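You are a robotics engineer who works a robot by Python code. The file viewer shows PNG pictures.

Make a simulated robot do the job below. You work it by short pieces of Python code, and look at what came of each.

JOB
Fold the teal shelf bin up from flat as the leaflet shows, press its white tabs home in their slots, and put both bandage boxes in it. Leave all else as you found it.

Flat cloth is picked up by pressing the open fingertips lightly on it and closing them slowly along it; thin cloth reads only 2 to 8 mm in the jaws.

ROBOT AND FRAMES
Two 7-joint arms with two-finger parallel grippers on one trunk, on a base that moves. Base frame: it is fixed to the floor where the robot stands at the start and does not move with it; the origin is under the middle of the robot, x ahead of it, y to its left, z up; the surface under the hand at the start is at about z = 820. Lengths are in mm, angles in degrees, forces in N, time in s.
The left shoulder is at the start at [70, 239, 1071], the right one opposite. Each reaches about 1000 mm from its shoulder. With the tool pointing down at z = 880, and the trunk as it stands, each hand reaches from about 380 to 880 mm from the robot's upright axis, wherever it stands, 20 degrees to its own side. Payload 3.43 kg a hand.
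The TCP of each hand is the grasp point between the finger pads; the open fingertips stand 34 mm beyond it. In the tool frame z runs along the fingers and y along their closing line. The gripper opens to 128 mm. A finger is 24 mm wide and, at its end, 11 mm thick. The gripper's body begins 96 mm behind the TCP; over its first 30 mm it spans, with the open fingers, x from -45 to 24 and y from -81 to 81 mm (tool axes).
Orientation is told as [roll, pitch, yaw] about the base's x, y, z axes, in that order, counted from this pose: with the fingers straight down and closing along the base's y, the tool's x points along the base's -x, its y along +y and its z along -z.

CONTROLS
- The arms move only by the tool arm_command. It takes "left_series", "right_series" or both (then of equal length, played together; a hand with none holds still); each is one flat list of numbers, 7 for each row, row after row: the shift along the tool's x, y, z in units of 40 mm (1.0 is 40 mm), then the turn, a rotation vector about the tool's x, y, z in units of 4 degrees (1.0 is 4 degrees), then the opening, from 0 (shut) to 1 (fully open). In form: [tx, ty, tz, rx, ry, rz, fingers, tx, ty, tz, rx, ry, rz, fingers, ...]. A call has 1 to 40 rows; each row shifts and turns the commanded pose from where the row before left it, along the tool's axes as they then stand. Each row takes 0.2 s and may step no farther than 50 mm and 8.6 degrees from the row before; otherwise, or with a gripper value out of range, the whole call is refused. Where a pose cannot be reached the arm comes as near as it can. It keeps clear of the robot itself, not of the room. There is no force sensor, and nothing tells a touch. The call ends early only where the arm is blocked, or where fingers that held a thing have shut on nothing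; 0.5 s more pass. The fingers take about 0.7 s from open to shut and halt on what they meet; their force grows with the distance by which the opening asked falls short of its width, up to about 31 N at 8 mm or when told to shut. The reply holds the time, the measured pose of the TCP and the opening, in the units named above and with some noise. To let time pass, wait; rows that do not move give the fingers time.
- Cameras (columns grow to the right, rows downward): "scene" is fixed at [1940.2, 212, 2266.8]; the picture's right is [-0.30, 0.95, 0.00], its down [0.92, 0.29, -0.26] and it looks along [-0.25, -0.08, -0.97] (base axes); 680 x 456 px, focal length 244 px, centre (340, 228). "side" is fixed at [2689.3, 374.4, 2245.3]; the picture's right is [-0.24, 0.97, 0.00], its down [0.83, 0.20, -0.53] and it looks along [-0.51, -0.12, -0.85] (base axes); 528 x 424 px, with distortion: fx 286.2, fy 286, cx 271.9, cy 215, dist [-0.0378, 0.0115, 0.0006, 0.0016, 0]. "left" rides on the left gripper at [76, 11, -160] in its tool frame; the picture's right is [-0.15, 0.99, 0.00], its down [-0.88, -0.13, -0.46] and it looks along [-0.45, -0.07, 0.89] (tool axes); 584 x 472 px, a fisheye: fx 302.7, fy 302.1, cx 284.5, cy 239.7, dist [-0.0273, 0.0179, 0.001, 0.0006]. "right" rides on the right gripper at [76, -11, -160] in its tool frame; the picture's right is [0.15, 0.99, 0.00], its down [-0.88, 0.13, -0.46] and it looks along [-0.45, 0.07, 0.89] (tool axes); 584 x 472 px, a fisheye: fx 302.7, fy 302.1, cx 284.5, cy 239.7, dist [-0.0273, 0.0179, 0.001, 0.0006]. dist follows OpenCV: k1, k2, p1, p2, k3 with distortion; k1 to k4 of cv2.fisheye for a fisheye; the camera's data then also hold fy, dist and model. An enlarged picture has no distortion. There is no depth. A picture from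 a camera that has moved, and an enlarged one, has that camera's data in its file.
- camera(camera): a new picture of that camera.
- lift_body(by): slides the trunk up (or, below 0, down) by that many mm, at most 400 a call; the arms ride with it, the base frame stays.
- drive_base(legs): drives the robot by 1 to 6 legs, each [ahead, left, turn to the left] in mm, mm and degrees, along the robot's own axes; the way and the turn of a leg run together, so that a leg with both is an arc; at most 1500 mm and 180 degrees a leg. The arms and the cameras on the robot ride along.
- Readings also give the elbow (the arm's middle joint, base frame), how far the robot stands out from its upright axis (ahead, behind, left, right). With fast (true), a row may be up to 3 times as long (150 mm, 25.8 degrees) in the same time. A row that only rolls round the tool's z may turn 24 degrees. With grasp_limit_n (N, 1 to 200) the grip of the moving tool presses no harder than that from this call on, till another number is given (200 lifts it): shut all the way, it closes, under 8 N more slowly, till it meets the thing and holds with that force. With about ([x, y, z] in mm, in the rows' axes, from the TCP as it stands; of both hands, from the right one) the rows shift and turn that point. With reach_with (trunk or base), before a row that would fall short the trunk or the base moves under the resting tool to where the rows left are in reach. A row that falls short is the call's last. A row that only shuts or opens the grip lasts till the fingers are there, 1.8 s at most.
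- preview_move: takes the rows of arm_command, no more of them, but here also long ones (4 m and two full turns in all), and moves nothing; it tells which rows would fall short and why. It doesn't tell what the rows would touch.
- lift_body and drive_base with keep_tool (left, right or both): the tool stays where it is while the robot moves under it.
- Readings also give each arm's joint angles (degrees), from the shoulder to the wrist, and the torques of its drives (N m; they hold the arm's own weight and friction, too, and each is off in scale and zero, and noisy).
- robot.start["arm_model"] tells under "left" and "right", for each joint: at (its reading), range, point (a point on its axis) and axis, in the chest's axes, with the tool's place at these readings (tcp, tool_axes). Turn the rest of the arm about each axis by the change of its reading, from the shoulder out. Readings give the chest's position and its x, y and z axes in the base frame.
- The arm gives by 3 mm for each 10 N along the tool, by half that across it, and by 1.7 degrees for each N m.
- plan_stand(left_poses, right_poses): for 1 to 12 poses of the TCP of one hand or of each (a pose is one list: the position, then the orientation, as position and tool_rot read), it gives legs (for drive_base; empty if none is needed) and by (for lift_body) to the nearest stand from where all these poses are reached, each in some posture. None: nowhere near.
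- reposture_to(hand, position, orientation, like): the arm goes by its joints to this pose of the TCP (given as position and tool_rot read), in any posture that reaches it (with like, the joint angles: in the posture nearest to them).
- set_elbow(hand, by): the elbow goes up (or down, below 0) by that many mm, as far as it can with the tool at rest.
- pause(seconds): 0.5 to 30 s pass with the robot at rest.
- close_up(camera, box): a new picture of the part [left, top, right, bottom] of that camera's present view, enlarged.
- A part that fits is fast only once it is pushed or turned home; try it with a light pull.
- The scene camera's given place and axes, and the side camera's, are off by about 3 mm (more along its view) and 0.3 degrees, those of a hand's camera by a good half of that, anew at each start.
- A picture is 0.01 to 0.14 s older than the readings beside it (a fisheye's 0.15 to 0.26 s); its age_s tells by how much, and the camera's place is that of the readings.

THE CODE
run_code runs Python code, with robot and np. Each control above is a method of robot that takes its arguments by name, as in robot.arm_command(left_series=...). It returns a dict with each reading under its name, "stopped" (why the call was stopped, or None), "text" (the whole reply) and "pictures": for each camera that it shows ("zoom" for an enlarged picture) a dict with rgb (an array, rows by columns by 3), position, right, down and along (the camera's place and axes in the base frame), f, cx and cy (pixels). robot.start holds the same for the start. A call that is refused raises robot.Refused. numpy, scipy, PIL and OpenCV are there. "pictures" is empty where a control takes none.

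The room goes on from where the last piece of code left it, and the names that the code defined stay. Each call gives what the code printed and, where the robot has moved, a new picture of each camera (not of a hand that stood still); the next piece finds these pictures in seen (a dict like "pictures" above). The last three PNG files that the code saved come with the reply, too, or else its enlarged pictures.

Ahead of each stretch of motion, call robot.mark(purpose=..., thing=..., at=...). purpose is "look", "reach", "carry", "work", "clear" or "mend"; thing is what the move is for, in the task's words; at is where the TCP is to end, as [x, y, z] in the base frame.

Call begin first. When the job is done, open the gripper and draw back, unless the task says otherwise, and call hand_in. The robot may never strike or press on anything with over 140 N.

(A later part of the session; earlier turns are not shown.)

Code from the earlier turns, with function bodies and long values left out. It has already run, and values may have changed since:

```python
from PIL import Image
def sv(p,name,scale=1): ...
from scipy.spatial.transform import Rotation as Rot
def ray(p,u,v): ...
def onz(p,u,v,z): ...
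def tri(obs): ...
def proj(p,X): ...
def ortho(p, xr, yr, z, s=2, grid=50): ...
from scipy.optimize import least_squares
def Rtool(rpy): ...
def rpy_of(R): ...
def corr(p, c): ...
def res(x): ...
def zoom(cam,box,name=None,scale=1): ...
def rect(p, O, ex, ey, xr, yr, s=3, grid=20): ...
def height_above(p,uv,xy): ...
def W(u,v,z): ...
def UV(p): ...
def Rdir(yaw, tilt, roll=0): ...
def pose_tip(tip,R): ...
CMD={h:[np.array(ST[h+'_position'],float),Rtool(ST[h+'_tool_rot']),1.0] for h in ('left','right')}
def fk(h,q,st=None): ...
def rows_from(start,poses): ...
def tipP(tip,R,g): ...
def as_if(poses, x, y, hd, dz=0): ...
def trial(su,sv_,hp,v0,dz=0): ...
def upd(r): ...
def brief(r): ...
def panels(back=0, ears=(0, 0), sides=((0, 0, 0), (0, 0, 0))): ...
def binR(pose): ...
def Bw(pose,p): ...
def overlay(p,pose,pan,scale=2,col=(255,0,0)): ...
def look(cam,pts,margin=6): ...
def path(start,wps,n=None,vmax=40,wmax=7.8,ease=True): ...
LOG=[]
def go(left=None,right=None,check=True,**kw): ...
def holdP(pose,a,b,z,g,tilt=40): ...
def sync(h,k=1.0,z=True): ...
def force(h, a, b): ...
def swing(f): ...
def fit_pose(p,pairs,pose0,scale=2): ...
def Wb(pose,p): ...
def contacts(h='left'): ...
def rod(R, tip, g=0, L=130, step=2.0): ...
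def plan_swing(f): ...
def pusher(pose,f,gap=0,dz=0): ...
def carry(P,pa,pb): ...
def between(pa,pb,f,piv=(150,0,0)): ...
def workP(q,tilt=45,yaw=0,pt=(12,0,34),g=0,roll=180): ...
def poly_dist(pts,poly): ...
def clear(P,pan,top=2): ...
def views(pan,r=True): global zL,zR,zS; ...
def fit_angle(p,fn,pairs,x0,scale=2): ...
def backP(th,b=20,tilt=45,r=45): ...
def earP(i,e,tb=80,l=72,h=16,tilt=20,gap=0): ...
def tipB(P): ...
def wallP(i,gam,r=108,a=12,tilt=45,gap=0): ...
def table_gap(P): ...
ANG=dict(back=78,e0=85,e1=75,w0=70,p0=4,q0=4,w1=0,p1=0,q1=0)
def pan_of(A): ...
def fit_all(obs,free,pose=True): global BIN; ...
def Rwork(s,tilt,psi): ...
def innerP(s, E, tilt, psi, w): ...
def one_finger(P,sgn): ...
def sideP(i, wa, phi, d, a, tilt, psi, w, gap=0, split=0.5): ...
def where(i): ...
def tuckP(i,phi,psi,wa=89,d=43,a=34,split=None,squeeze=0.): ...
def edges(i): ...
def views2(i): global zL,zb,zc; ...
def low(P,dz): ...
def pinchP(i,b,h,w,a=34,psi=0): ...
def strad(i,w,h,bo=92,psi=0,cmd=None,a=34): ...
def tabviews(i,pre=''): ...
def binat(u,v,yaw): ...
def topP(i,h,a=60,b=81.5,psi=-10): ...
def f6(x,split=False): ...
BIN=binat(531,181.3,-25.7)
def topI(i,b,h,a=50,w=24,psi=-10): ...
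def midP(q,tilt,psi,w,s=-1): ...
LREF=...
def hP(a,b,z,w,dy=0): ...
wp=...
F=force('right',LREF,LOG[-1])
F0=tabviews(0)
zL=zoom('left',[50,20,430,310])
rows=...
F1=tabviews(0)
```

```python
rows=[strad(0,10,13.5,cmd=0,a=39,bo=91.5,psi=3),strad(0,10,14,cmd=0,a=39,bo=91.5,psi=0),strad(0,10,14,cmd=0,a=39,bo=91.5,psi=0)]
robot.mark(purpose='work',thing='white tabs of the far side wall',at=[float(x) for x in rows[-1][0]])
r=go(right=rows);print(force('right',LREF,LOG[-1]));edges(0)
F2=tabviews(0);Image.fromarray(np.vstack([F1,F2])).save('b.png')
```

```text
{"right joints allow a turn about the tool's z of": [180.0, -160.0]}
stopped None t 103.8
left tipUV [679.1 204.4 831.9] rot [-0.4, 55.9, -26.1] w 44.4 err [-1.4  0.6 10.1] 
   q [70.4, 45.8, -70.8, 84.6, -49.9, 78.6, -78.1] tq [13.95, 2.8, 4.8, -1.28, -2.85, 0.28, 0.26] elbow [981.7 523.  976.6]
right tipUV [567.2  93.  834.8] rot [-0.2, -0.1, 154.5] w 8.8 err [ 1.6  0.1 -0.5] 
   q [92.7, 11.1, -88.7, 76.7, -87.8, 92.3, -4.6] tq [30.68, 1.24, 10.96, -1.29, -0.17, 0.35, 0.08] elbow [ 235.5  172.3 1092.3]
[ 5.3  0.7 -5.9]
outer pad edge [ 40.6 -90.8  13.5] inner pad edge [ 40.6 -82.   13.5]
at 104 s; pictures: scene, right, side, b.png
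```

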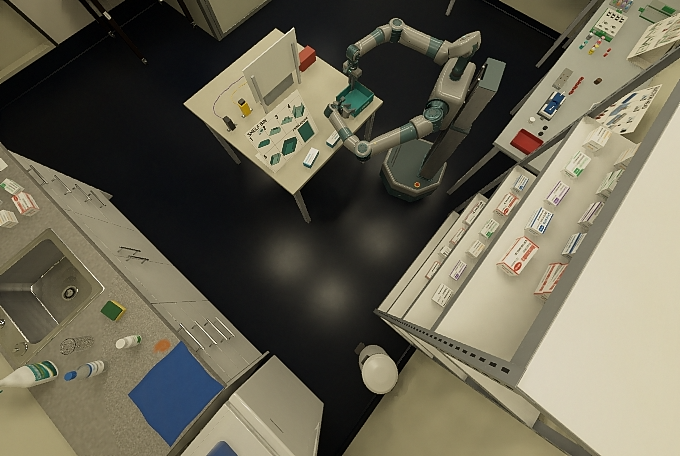

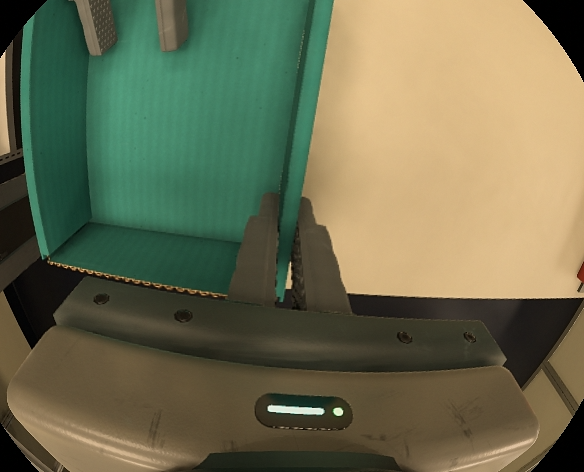

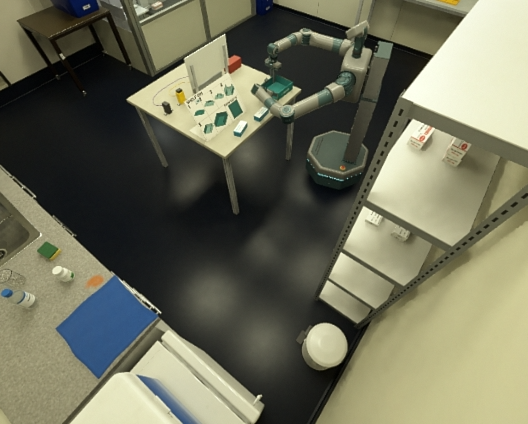

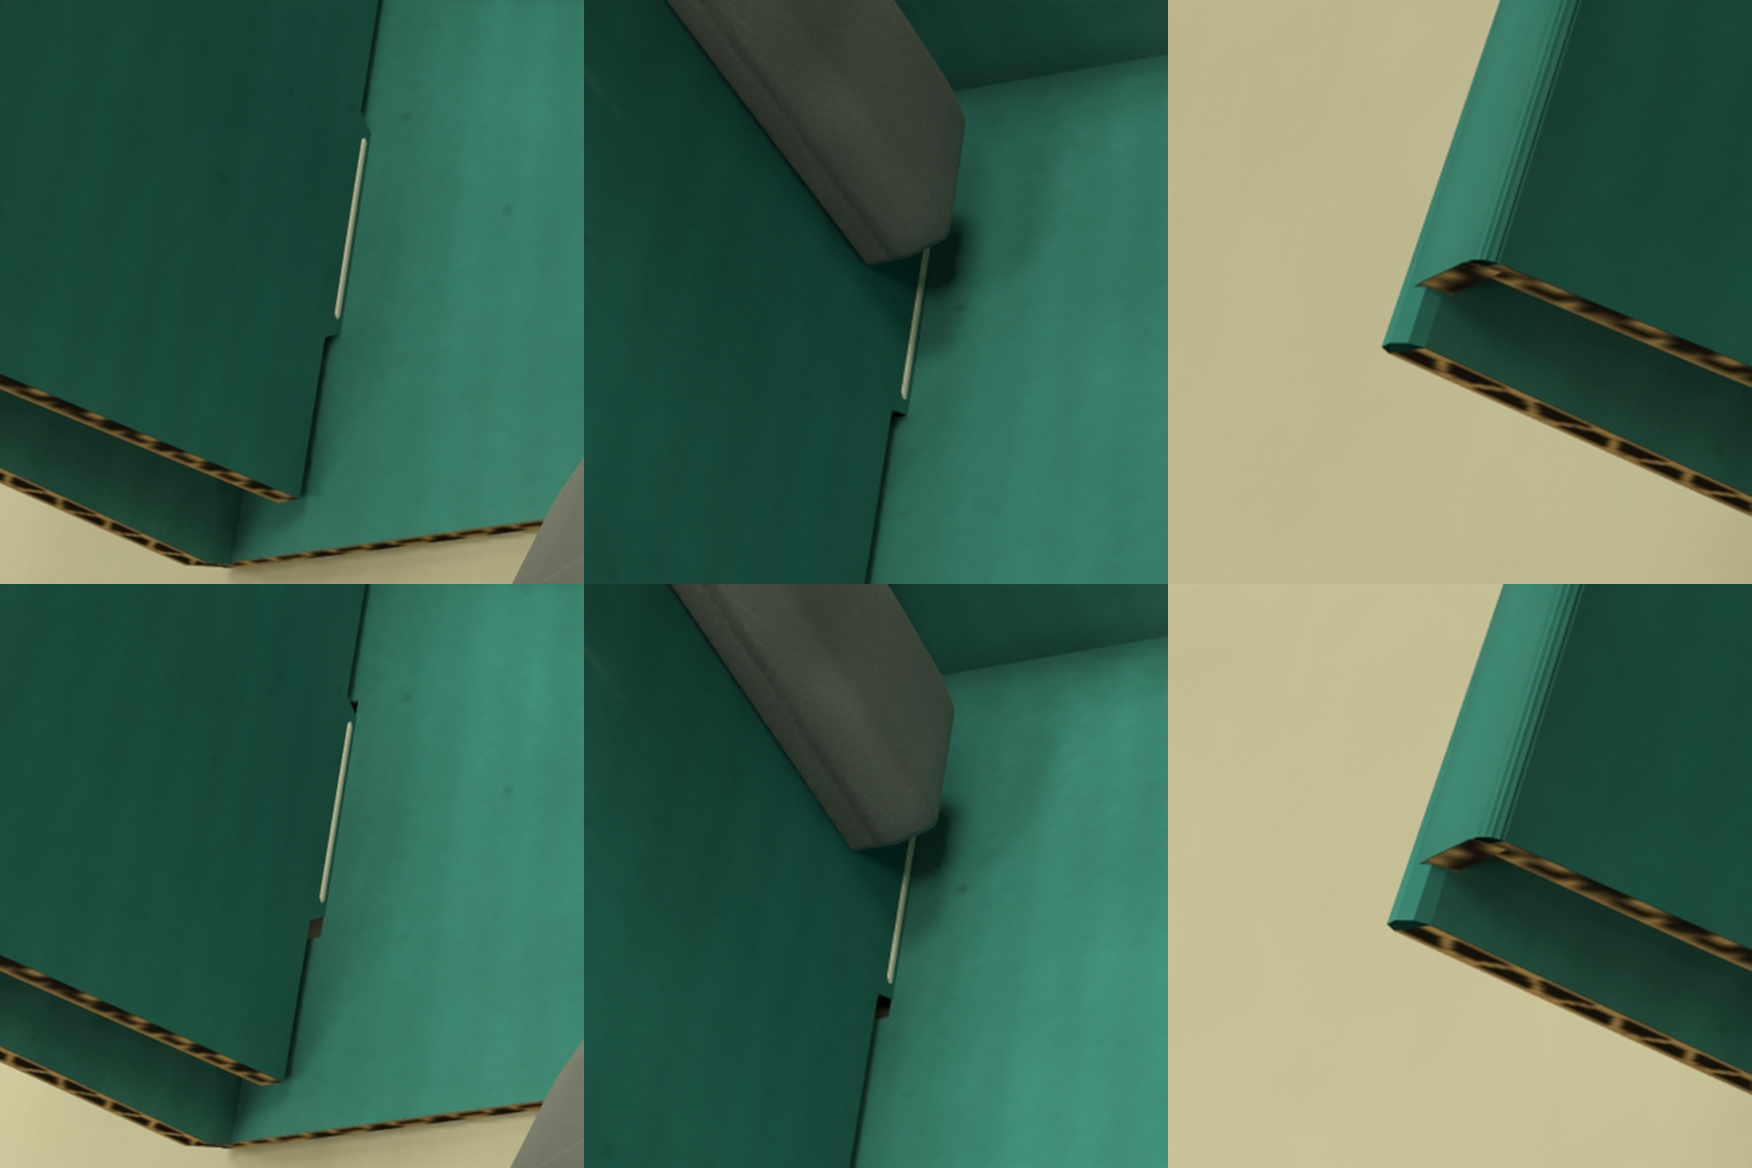

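```python
rows=[strad(0,10,h,cmd=0,a=39,bo=91) for h in(12,8,4,1)]
robot.mark(purpose='work',thing='white tabs of the far side wall',at=[float(x) for x in rows[-1][0]])
r=go(right=rows,grasp_limit_n=9);print(force('right',LREF,LOG[-1]));edges(0)
F3=tabviews(0);Image.fromarray(np.vstack([F2,F3])).save('b.png')
zB=look('scene',[[900,-60,866],[1080,-60,820],[1280,-280,866],[1100,-300,866],[1280,-180,820]]);sv(zB,'a.png',2)
zB2=look('side',[[900,-60,866],[1080,-60,820],[1280,-280,866],[1100,-300,866],[1280,-180,820]]);sv(zB2,'c.png',2)
```

```text
{"right joints allow a turn about the tool's z of": [180.0, -160.0]}
stopped None t 105.8
left tipUV [678.8 205.  831.9] rot [-0.3, 55.8, -25.9] w 44.4 err [-1.6  1.2 10.1] 
   q [70.4, 45.8, -70.8, 84.4, -49.9, 78.7, -78.2] tq [14.42, 1.9, 5.49, -1.31, -2.71, 0.28, 0.23] elbow [981.6 526.7 972.7]
right tipUV [569.4  93.  829.5] rot [0.0, 0.1, 154.5] w 9.3 err [ 3.8 -0.4  7.2] 
   q [92.3, 11.0, -88.9, 76.6, -88.4, 91.8, -4.7] tq [21.34, -1.06, 5.84, -0.34, -0.05, -0.68, 0.1] elbow [ 236.2  172.5 1090.1]
[ 1.4  0.7 10.8]
outer pad edge [ 42.8 -90.9   8.2] inner pad edge [ 42.8 -81.6   8.2]
at 106 s; pictures: scene, right, side, b.png, a.png, c.png
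```

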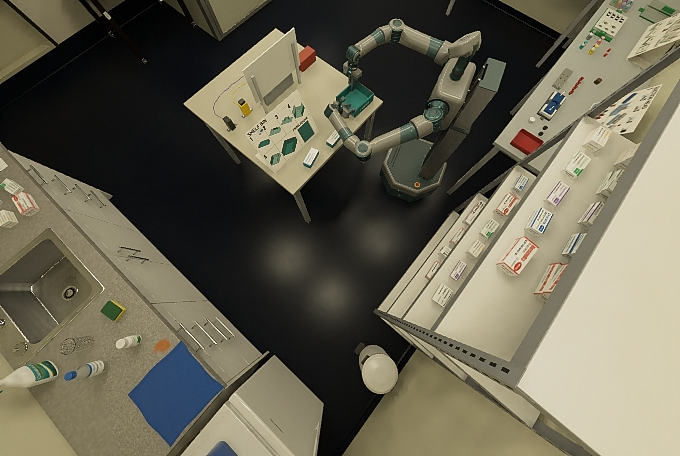

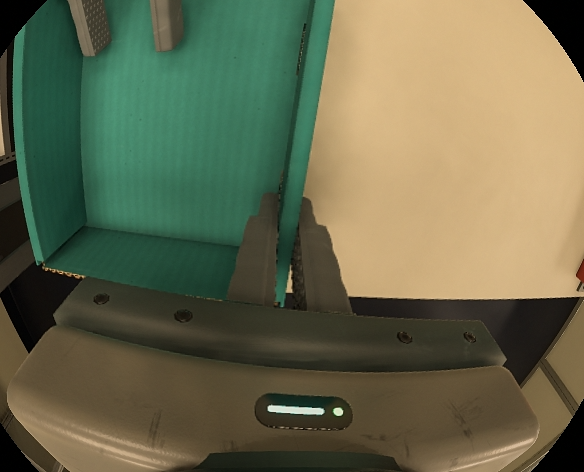

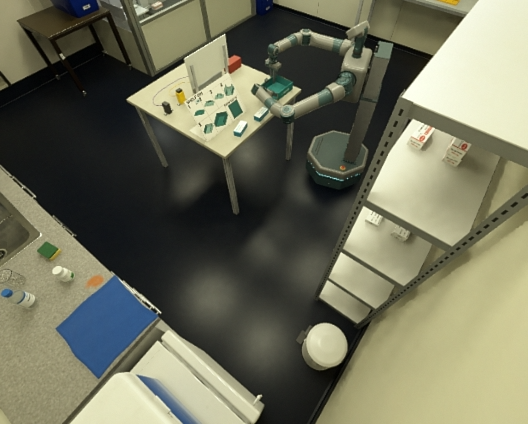

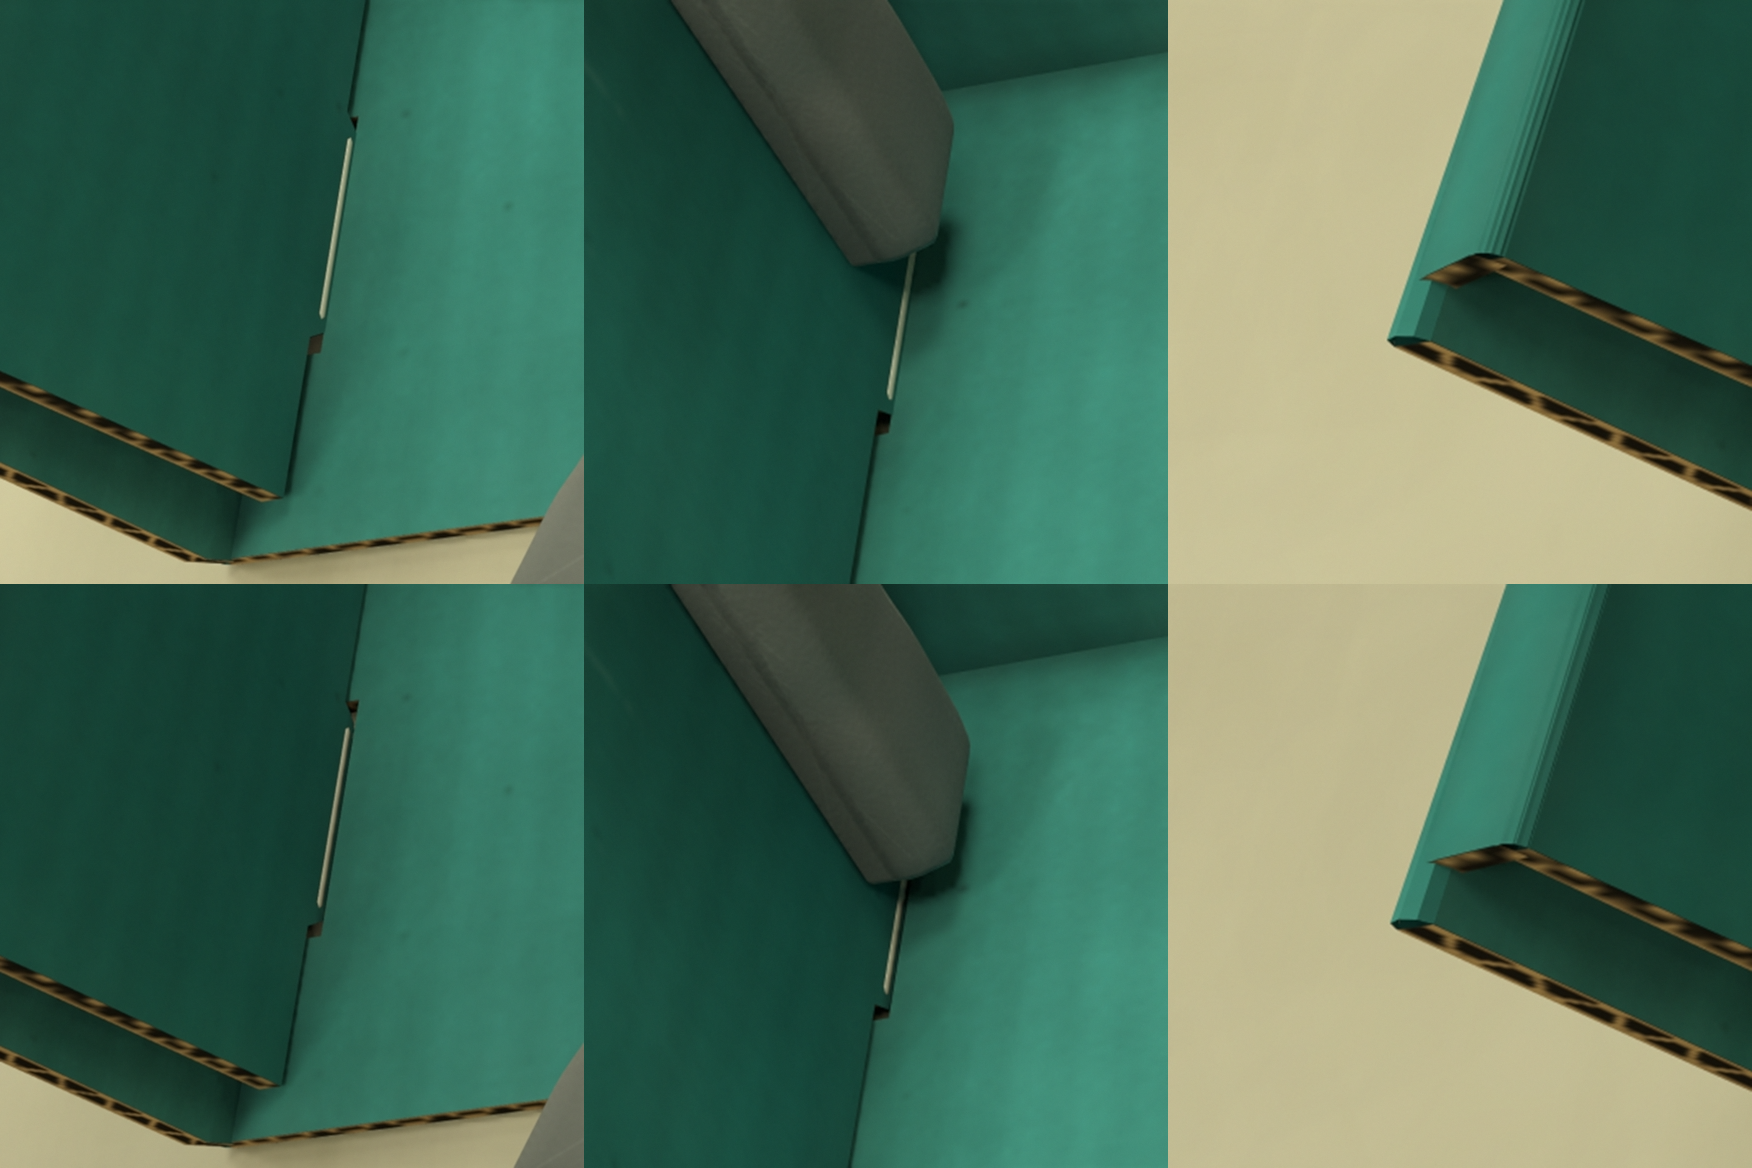

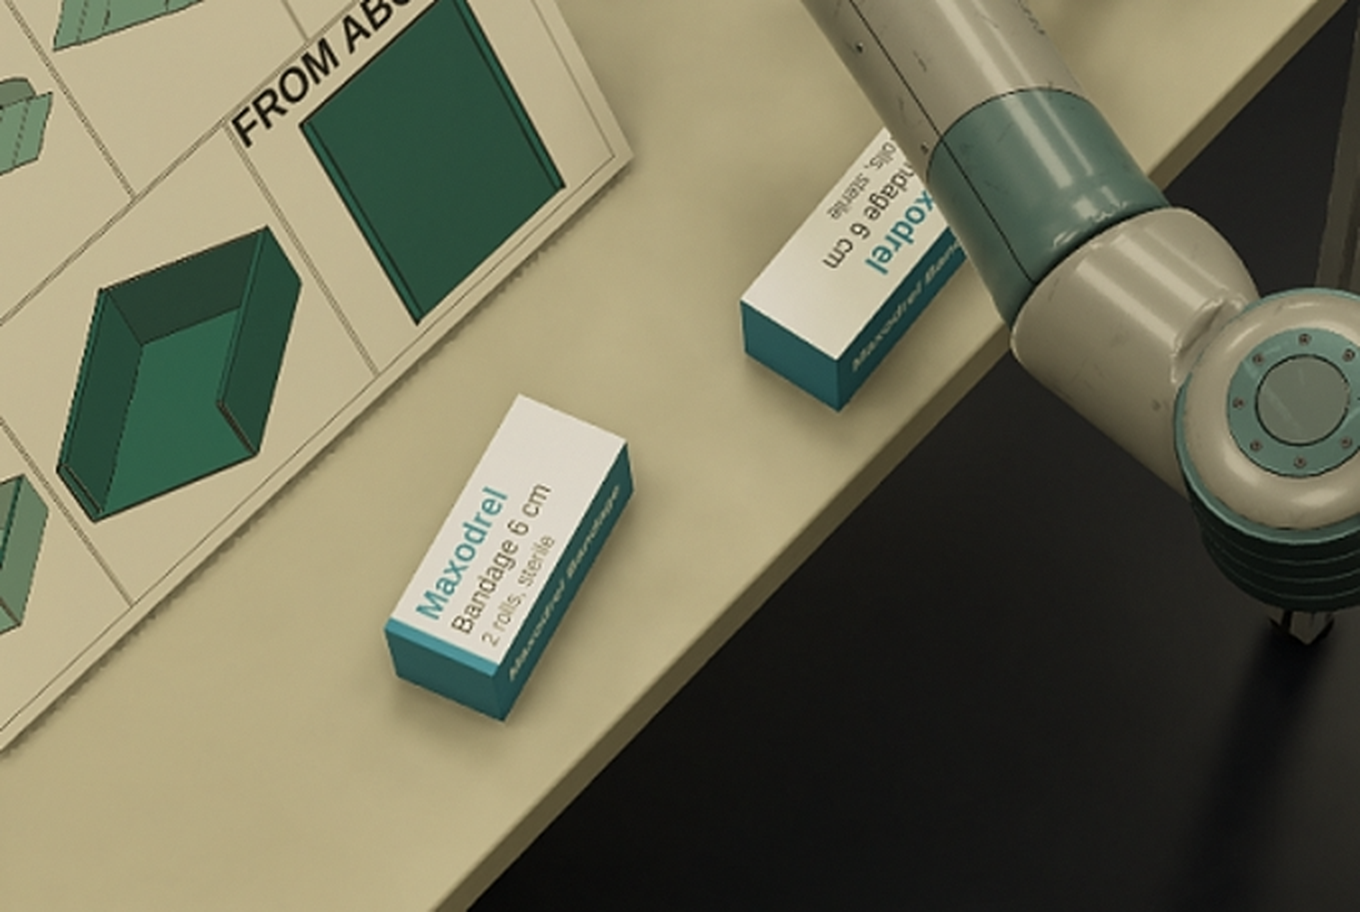

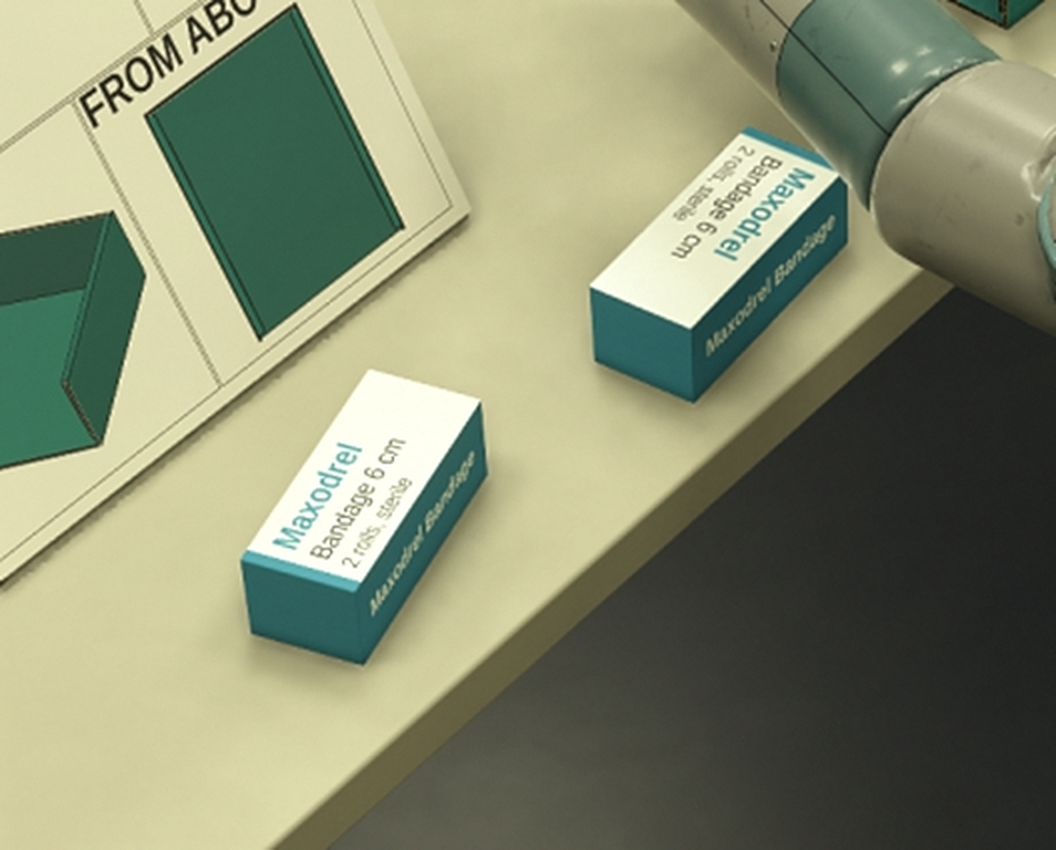

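```python
rows=[strad(0,10,8,cmd=0,a=40,bo=91),strad(0,24,10,a=41,bo=96)]
robot.mark(purpose='clear',thing='far side wall of the teal shelf bin',at=[float(x) for x in rows[-1][0]])
r=go(right=rows);edges(0)
F4=tabviews(0);Image.fromarray(np.vstack([F3,F4])).save('b.png')
def boxpt(x,k,c):
    # x: cx,cy,yaw for both boxes, then L,W,H
    cx,cy,yw=x[3*k:3*k+3];return np.array([cx,cy,820])+Rot.from_euler('z',yw,degrees=True).apply([c[0]*x[6]/2,c[1]*x[7]/2,c[2]*x[8]])
OB=[(zB,[(1,(-1,-1,1),(520,394)),(1,(-1,1,1),(628,441)),(1,(1,-1,1),(385,627)),(1,(1,1,1),(494,674)),(1,(1,1,0),(503,721)),(1,(1,-1,0),(397,676)),(1,(-1,1,0),(634,490)),(0,(1,-1,1),(740,301)),(0,(1,1,1),(838,360)),(0,(1,1,0),(839,411)),(0,(1,-1,0),(745,353))]),
(zB2,[(1,(-1,-1,1),(370,370)),(1,(-1,1,1),(482,402)),(1,(1,-1,1),(241,560)),(1,(1,1,1),(355,592)),(1,(1,1,0),(364,665)),(1,(1,-1,0),(252,633)),(1,(-1,1,0),(488,474)),(0,(1,-1,1),(590,286)),(0,(1,1,1),(692,329)),(0,(1,1,0),(694,403)),(0,(1,-1,0),(595,361)),(0,(-1,-1,1),(748,127)),(0,(-1,1,0),(848,241))])]
def fb(x,split=False):
    out=[]
    for (p,prs),o in zip(OB,x[9:].reshape(-1,3)):
        for k,c,uv in prs:
            X=boxpt(x,k,c);out+=list((proj(p,X+o)[0]-np.array(uv)/2)*((X-p['position'])@p['along'])/p['f'])
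    if split: return np.linalg.norm(np.array(out).reshape(-1,2),axis=1)
    return np.r_[out,x[9:]/3]
s=least_squares(fb,np.r_[995,-117,-20,1175,-222,-12,125,52,47,np.zeros(6)]);BX=s.x;print(BX,fb(BX,True))
print(UV([BX[0],BX[1],0]),UV([BX[3],BX[4],0]))
```

```text
{"right joints allow a turn about the tool's z of": [180.0, -160.0]}
stopped None t 107.3
left tipUV [679.2 204.2 831.9] rot [-0.4, 55.8, -26.0] w 44.4 err [-1.3  0.4 10.1] 
   q [70.5, 45.9, -70.8, 84.6, -49.9, 78.6, -78.1] tq [13.61, 2.37, 5.2, -1.22, -2.61, 0.45, 0.25] elbow [979.7 522.4 973.5]
right tipUV [567.4  96.1 830.5] rot [0.0, 0.0, 154.5] w 24.4 err [-0.3  0.8 -0.8] 
   q [92.5, 11.2, -88.8, 77.6, -88.2, 92.0, -3.9] tq [27.95, 0.25, 10.19, -0.17, -0.08, -0.23, 0.09] elbow [ 236.7  172.6 1089.4]
outer pad edge [ 40.7 -95.5   9.2] inner pad edge [ 40.6 -71.1   9.2]
[ 985.9 -121.7  -18.1 1174.3 -224.3   -8.2  123.9   51.3   38.6    0.     0.3   -0.2   -0.    -0.3    0.2] [0.2 0.6 0.4 0.7 0.3 0.8 0.2 0.6 0.5 0.5 0.2 0.1 0.5 0.1 0.2 0.  0.2 0.2 0.4 0.3 0.4 0.1 0.3 0.1]
[955.9 270.1   0. ] [1169.4  248.5    0. ]
at 107 s; pictures: scene, right, side, b.png
```

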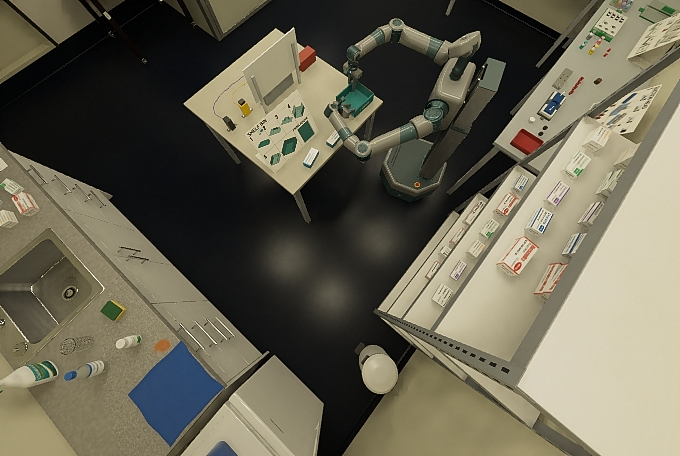

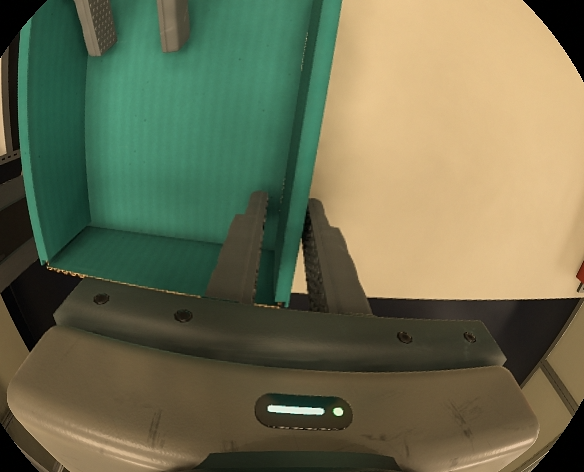

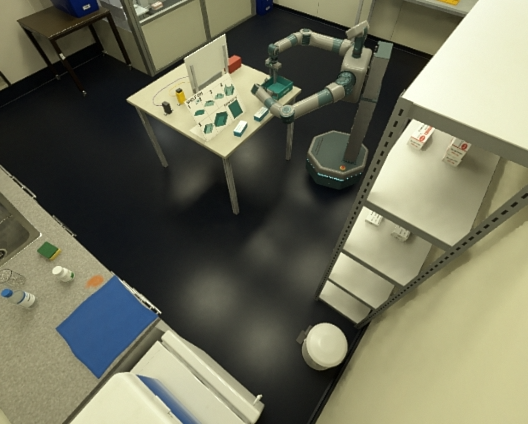

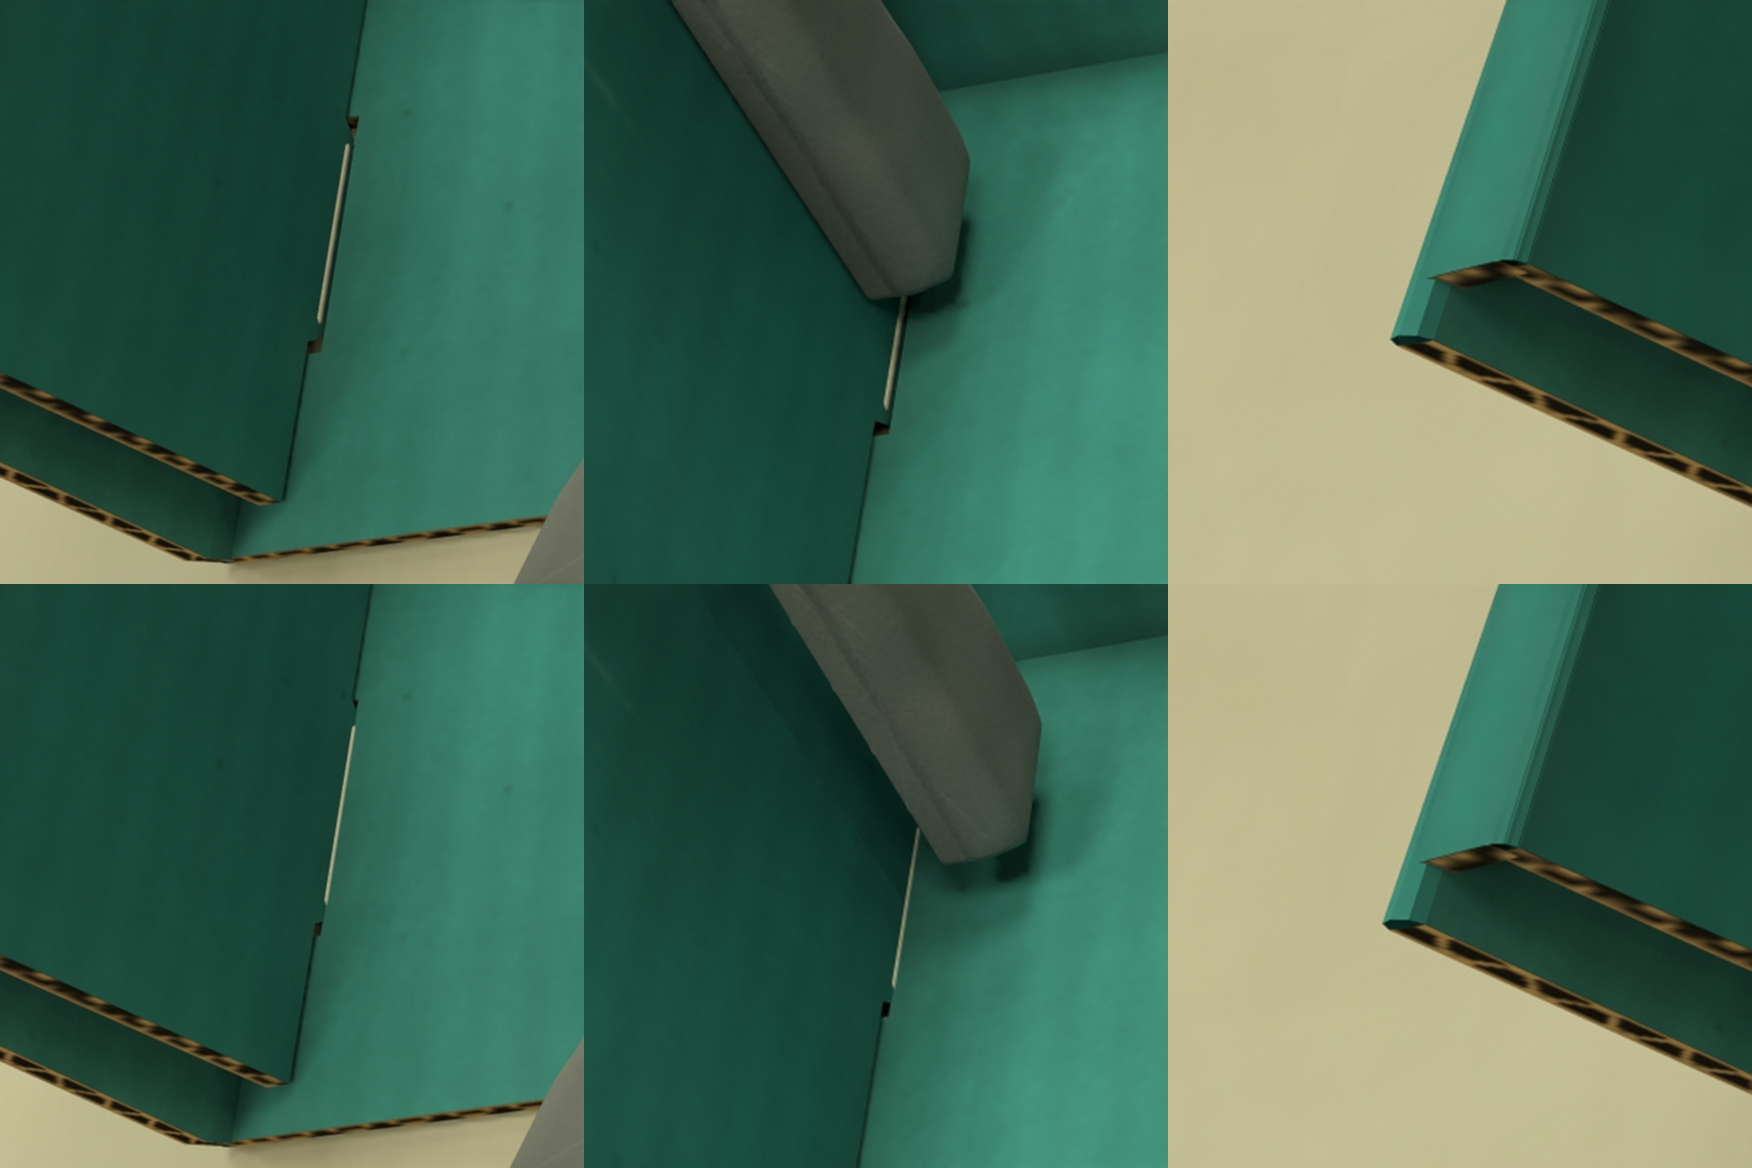

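```python
rows=[topI(0,73.5,26,43,psi=-1),topI(0,74,56,47,psi=-6),topI(0,75,75,49),topI(0,82,78),topI(0,85.8,75),topI(0,85.8,68),topI(0,85.8,60),topI(0,85.8,51)]
robot.mark(purpose='work',thing='white tabs of the far side wall',at=[float(x) for x in topI(0,85.8,64)[0]])
r=go(right=rows,grasp_limit_n=200)
print(force('right',LOG[-2],LOG[-1]));edges(0)
F5=tabviews(0);Image.fromarray(np.vstack([F4,F5])).save('b.png')
zb=look('left',Bw(BIN,[[30,-70,55],[70,-95,75]]),10);sv(zb,'a.png',1.5)
```

```text
{"right joints allow a turn about the tool's z of": [170.0, -170.0]}
stopped None t 109.3
left tipUV [679.  204.7 832.4] rot [-0.4, 55.8, -26.2] w 44.4 err [-1.4  0.9 10.6] 
   q [70.4, 45.8, -70.8, 84.4, -50.0, 78.6, -78.2] tq [13.85, 1.46, 5.28, -0.83, -2.41, 0.43, 0.17] elbow [977.7 525.4 976.1]
right tipUV [578.   82.8 886.9] rot [10.1, 0.2, 154.4] w 23.7 err [ 2.   1.6 12.5] 
   q [97.9, 10.2, -89.4, 80.9, -92.7, 93.0, 0.2] tq [15.31, -0.46, 1.52, -0.48, 0.34, -0.7, 0.08] elbow [ 243.5  177.  1131. ]
[-1.6  3.  23.6]
outer pad edge [  51.9 -107.6   67.7] inner pad edge [ 51.9 -84.3  63.5]
at 109 s; pictures: scene, right, side, b.png, a.png
```

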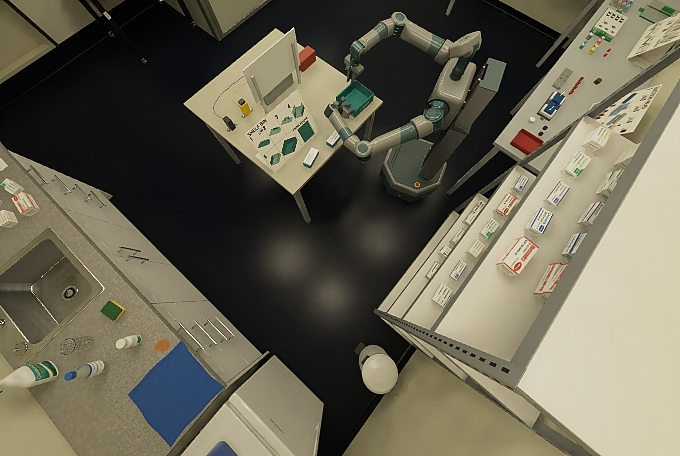

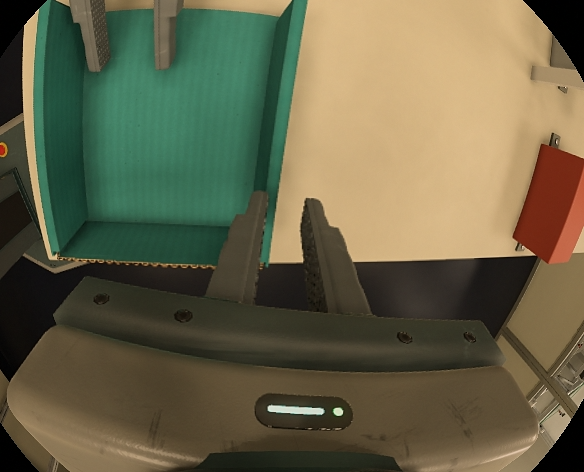

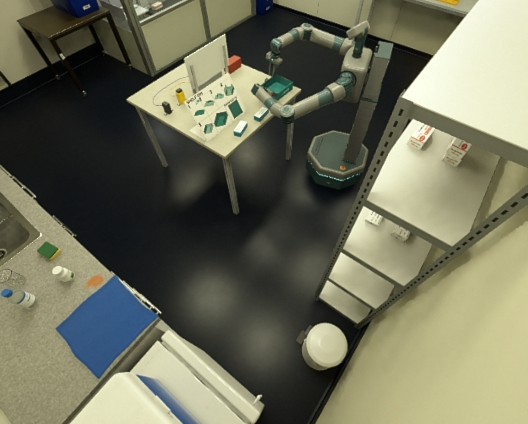

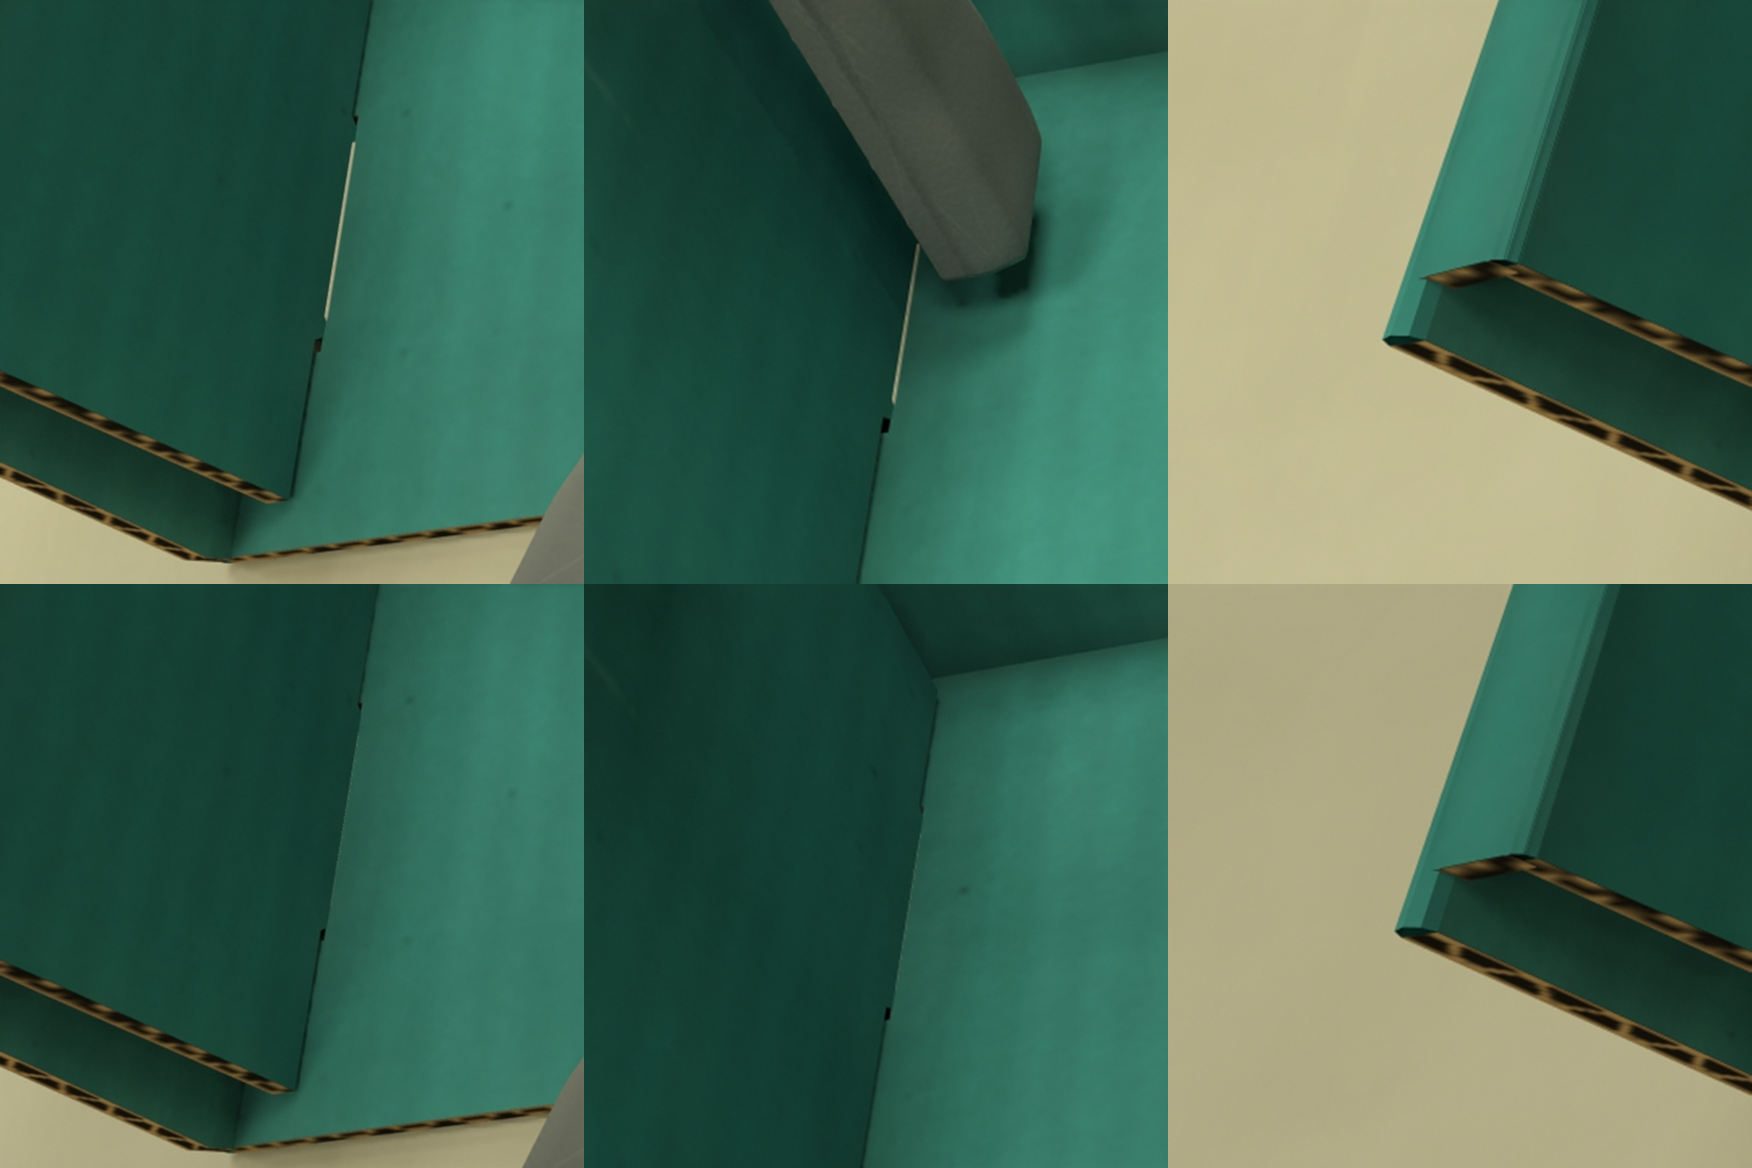

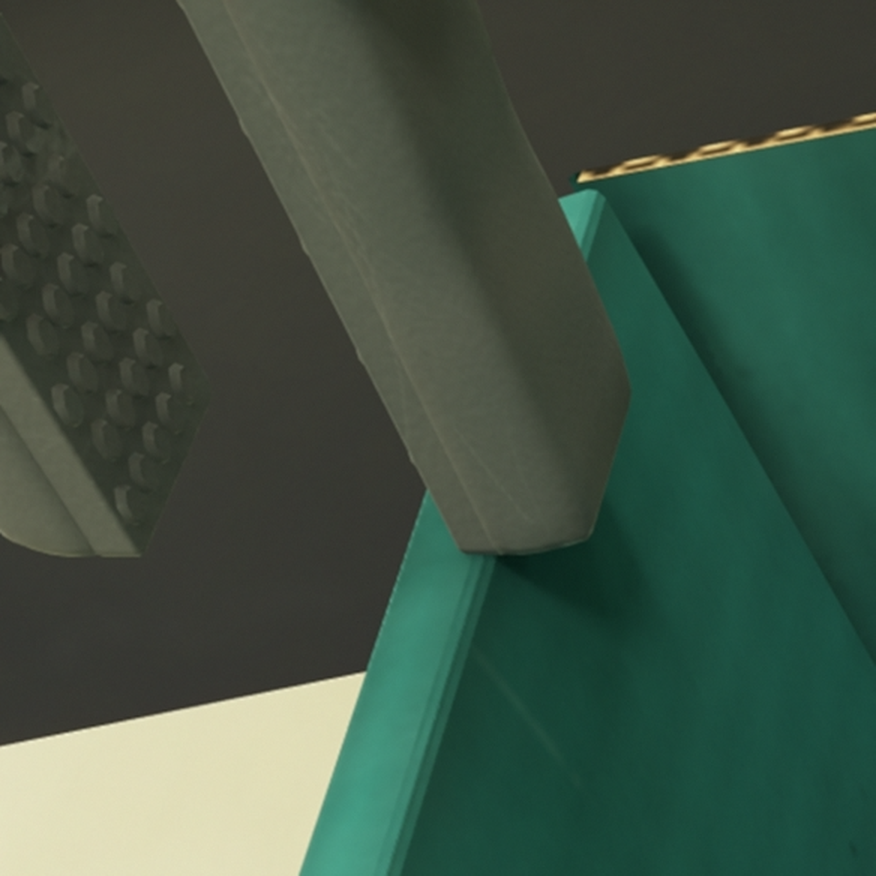

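```python
robot.mark(purpose='work',thing='white tabs of the far side wall',at=[float(x) for x in topI(0,86,63)[0]])
r=go(right=[topI(0,86.3,47)]);print(force('right',LOG[-3],LOG[-1]))
F6=tabviews(0)
rows=[topI(0,86,62),topI(0,86,76,48),topI(0,87,94,36,psi=-8)]
robot.mark(purpose='clear',thing='far side wall of the teal shelf bin',at=[float(x) for x in rows[-1][0]])
r=go(right=rows)
F7=tabviews(0);Image.fromarray(np.vstack([F6,F7])).save('b.png')
zL=zoom('left',[50,20,430,310]);Image.fromarray(overlay(zL,BIN,pan_of(ANG))).save('a.png')
```

```text
{"right joints allow a turn about the tool's z of": [170.0, -170.0]}
stopped None t 109.8
left tipUV [678.8 204.8 832.4] rot [-0.4, 55.8, -26.2] w 44.4 err [-1.7  1.  10.6] 
   q [70.4, 45.7, -70.9, 84.2, -50.0, 78.7, -78.3] tq [13.95, 0.91, 5.22, -1.93, -2.42, 0.34, 0.24] elbow [981.3 524.5 973. ]
right tipUV [578.   82.6 886.7] rot [10.0, 0.1, 154.5] w 23.7 err [ 2.   1.8 16.3] 
   q [97.9, 10.0, -89.4, 80.5, -92.7, 93.1, -0.2] tq [10.66, -1.4, -1.05, -0.34, 0.43, -1.19, 0.09] elbow [ 243.6  177.9 1129.2]
[-3.3  4.2 31.8]
{"right joints allow a turn about the tool's z of": [170.0, -170.0]}
stopped None t 111.2
left tipUV [680.3 204.8 832.9] rot [-0.3, 55.8, -26.0] w 44.4 err [-0.1  1.  11.1] 
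   q [70.5, 45.9, -70.8, 84.6, -49.9, 78.6, -78.1] tq [13.32, 2.2, 4.74, -1.33, -2.73, 0.37, 0.25] elbow [984.2 524.  972.6]
right tipUV [562.3  82.1 918.7] rot [8.2, 0.1, 154.6] w 24.5 err [0.3 1.4 1.8] 
   q [100.1, 11.7, -87.5, 80.6, -89.3, 95.8, -1.6] tq [28.37, 0.82, 10.46, -0.66, -0.12, -0.08, 0.08] elbow [ 228.7  177.8 1147.9]
at 111 s; pictures: scene, right, side, b.png, a.png
```

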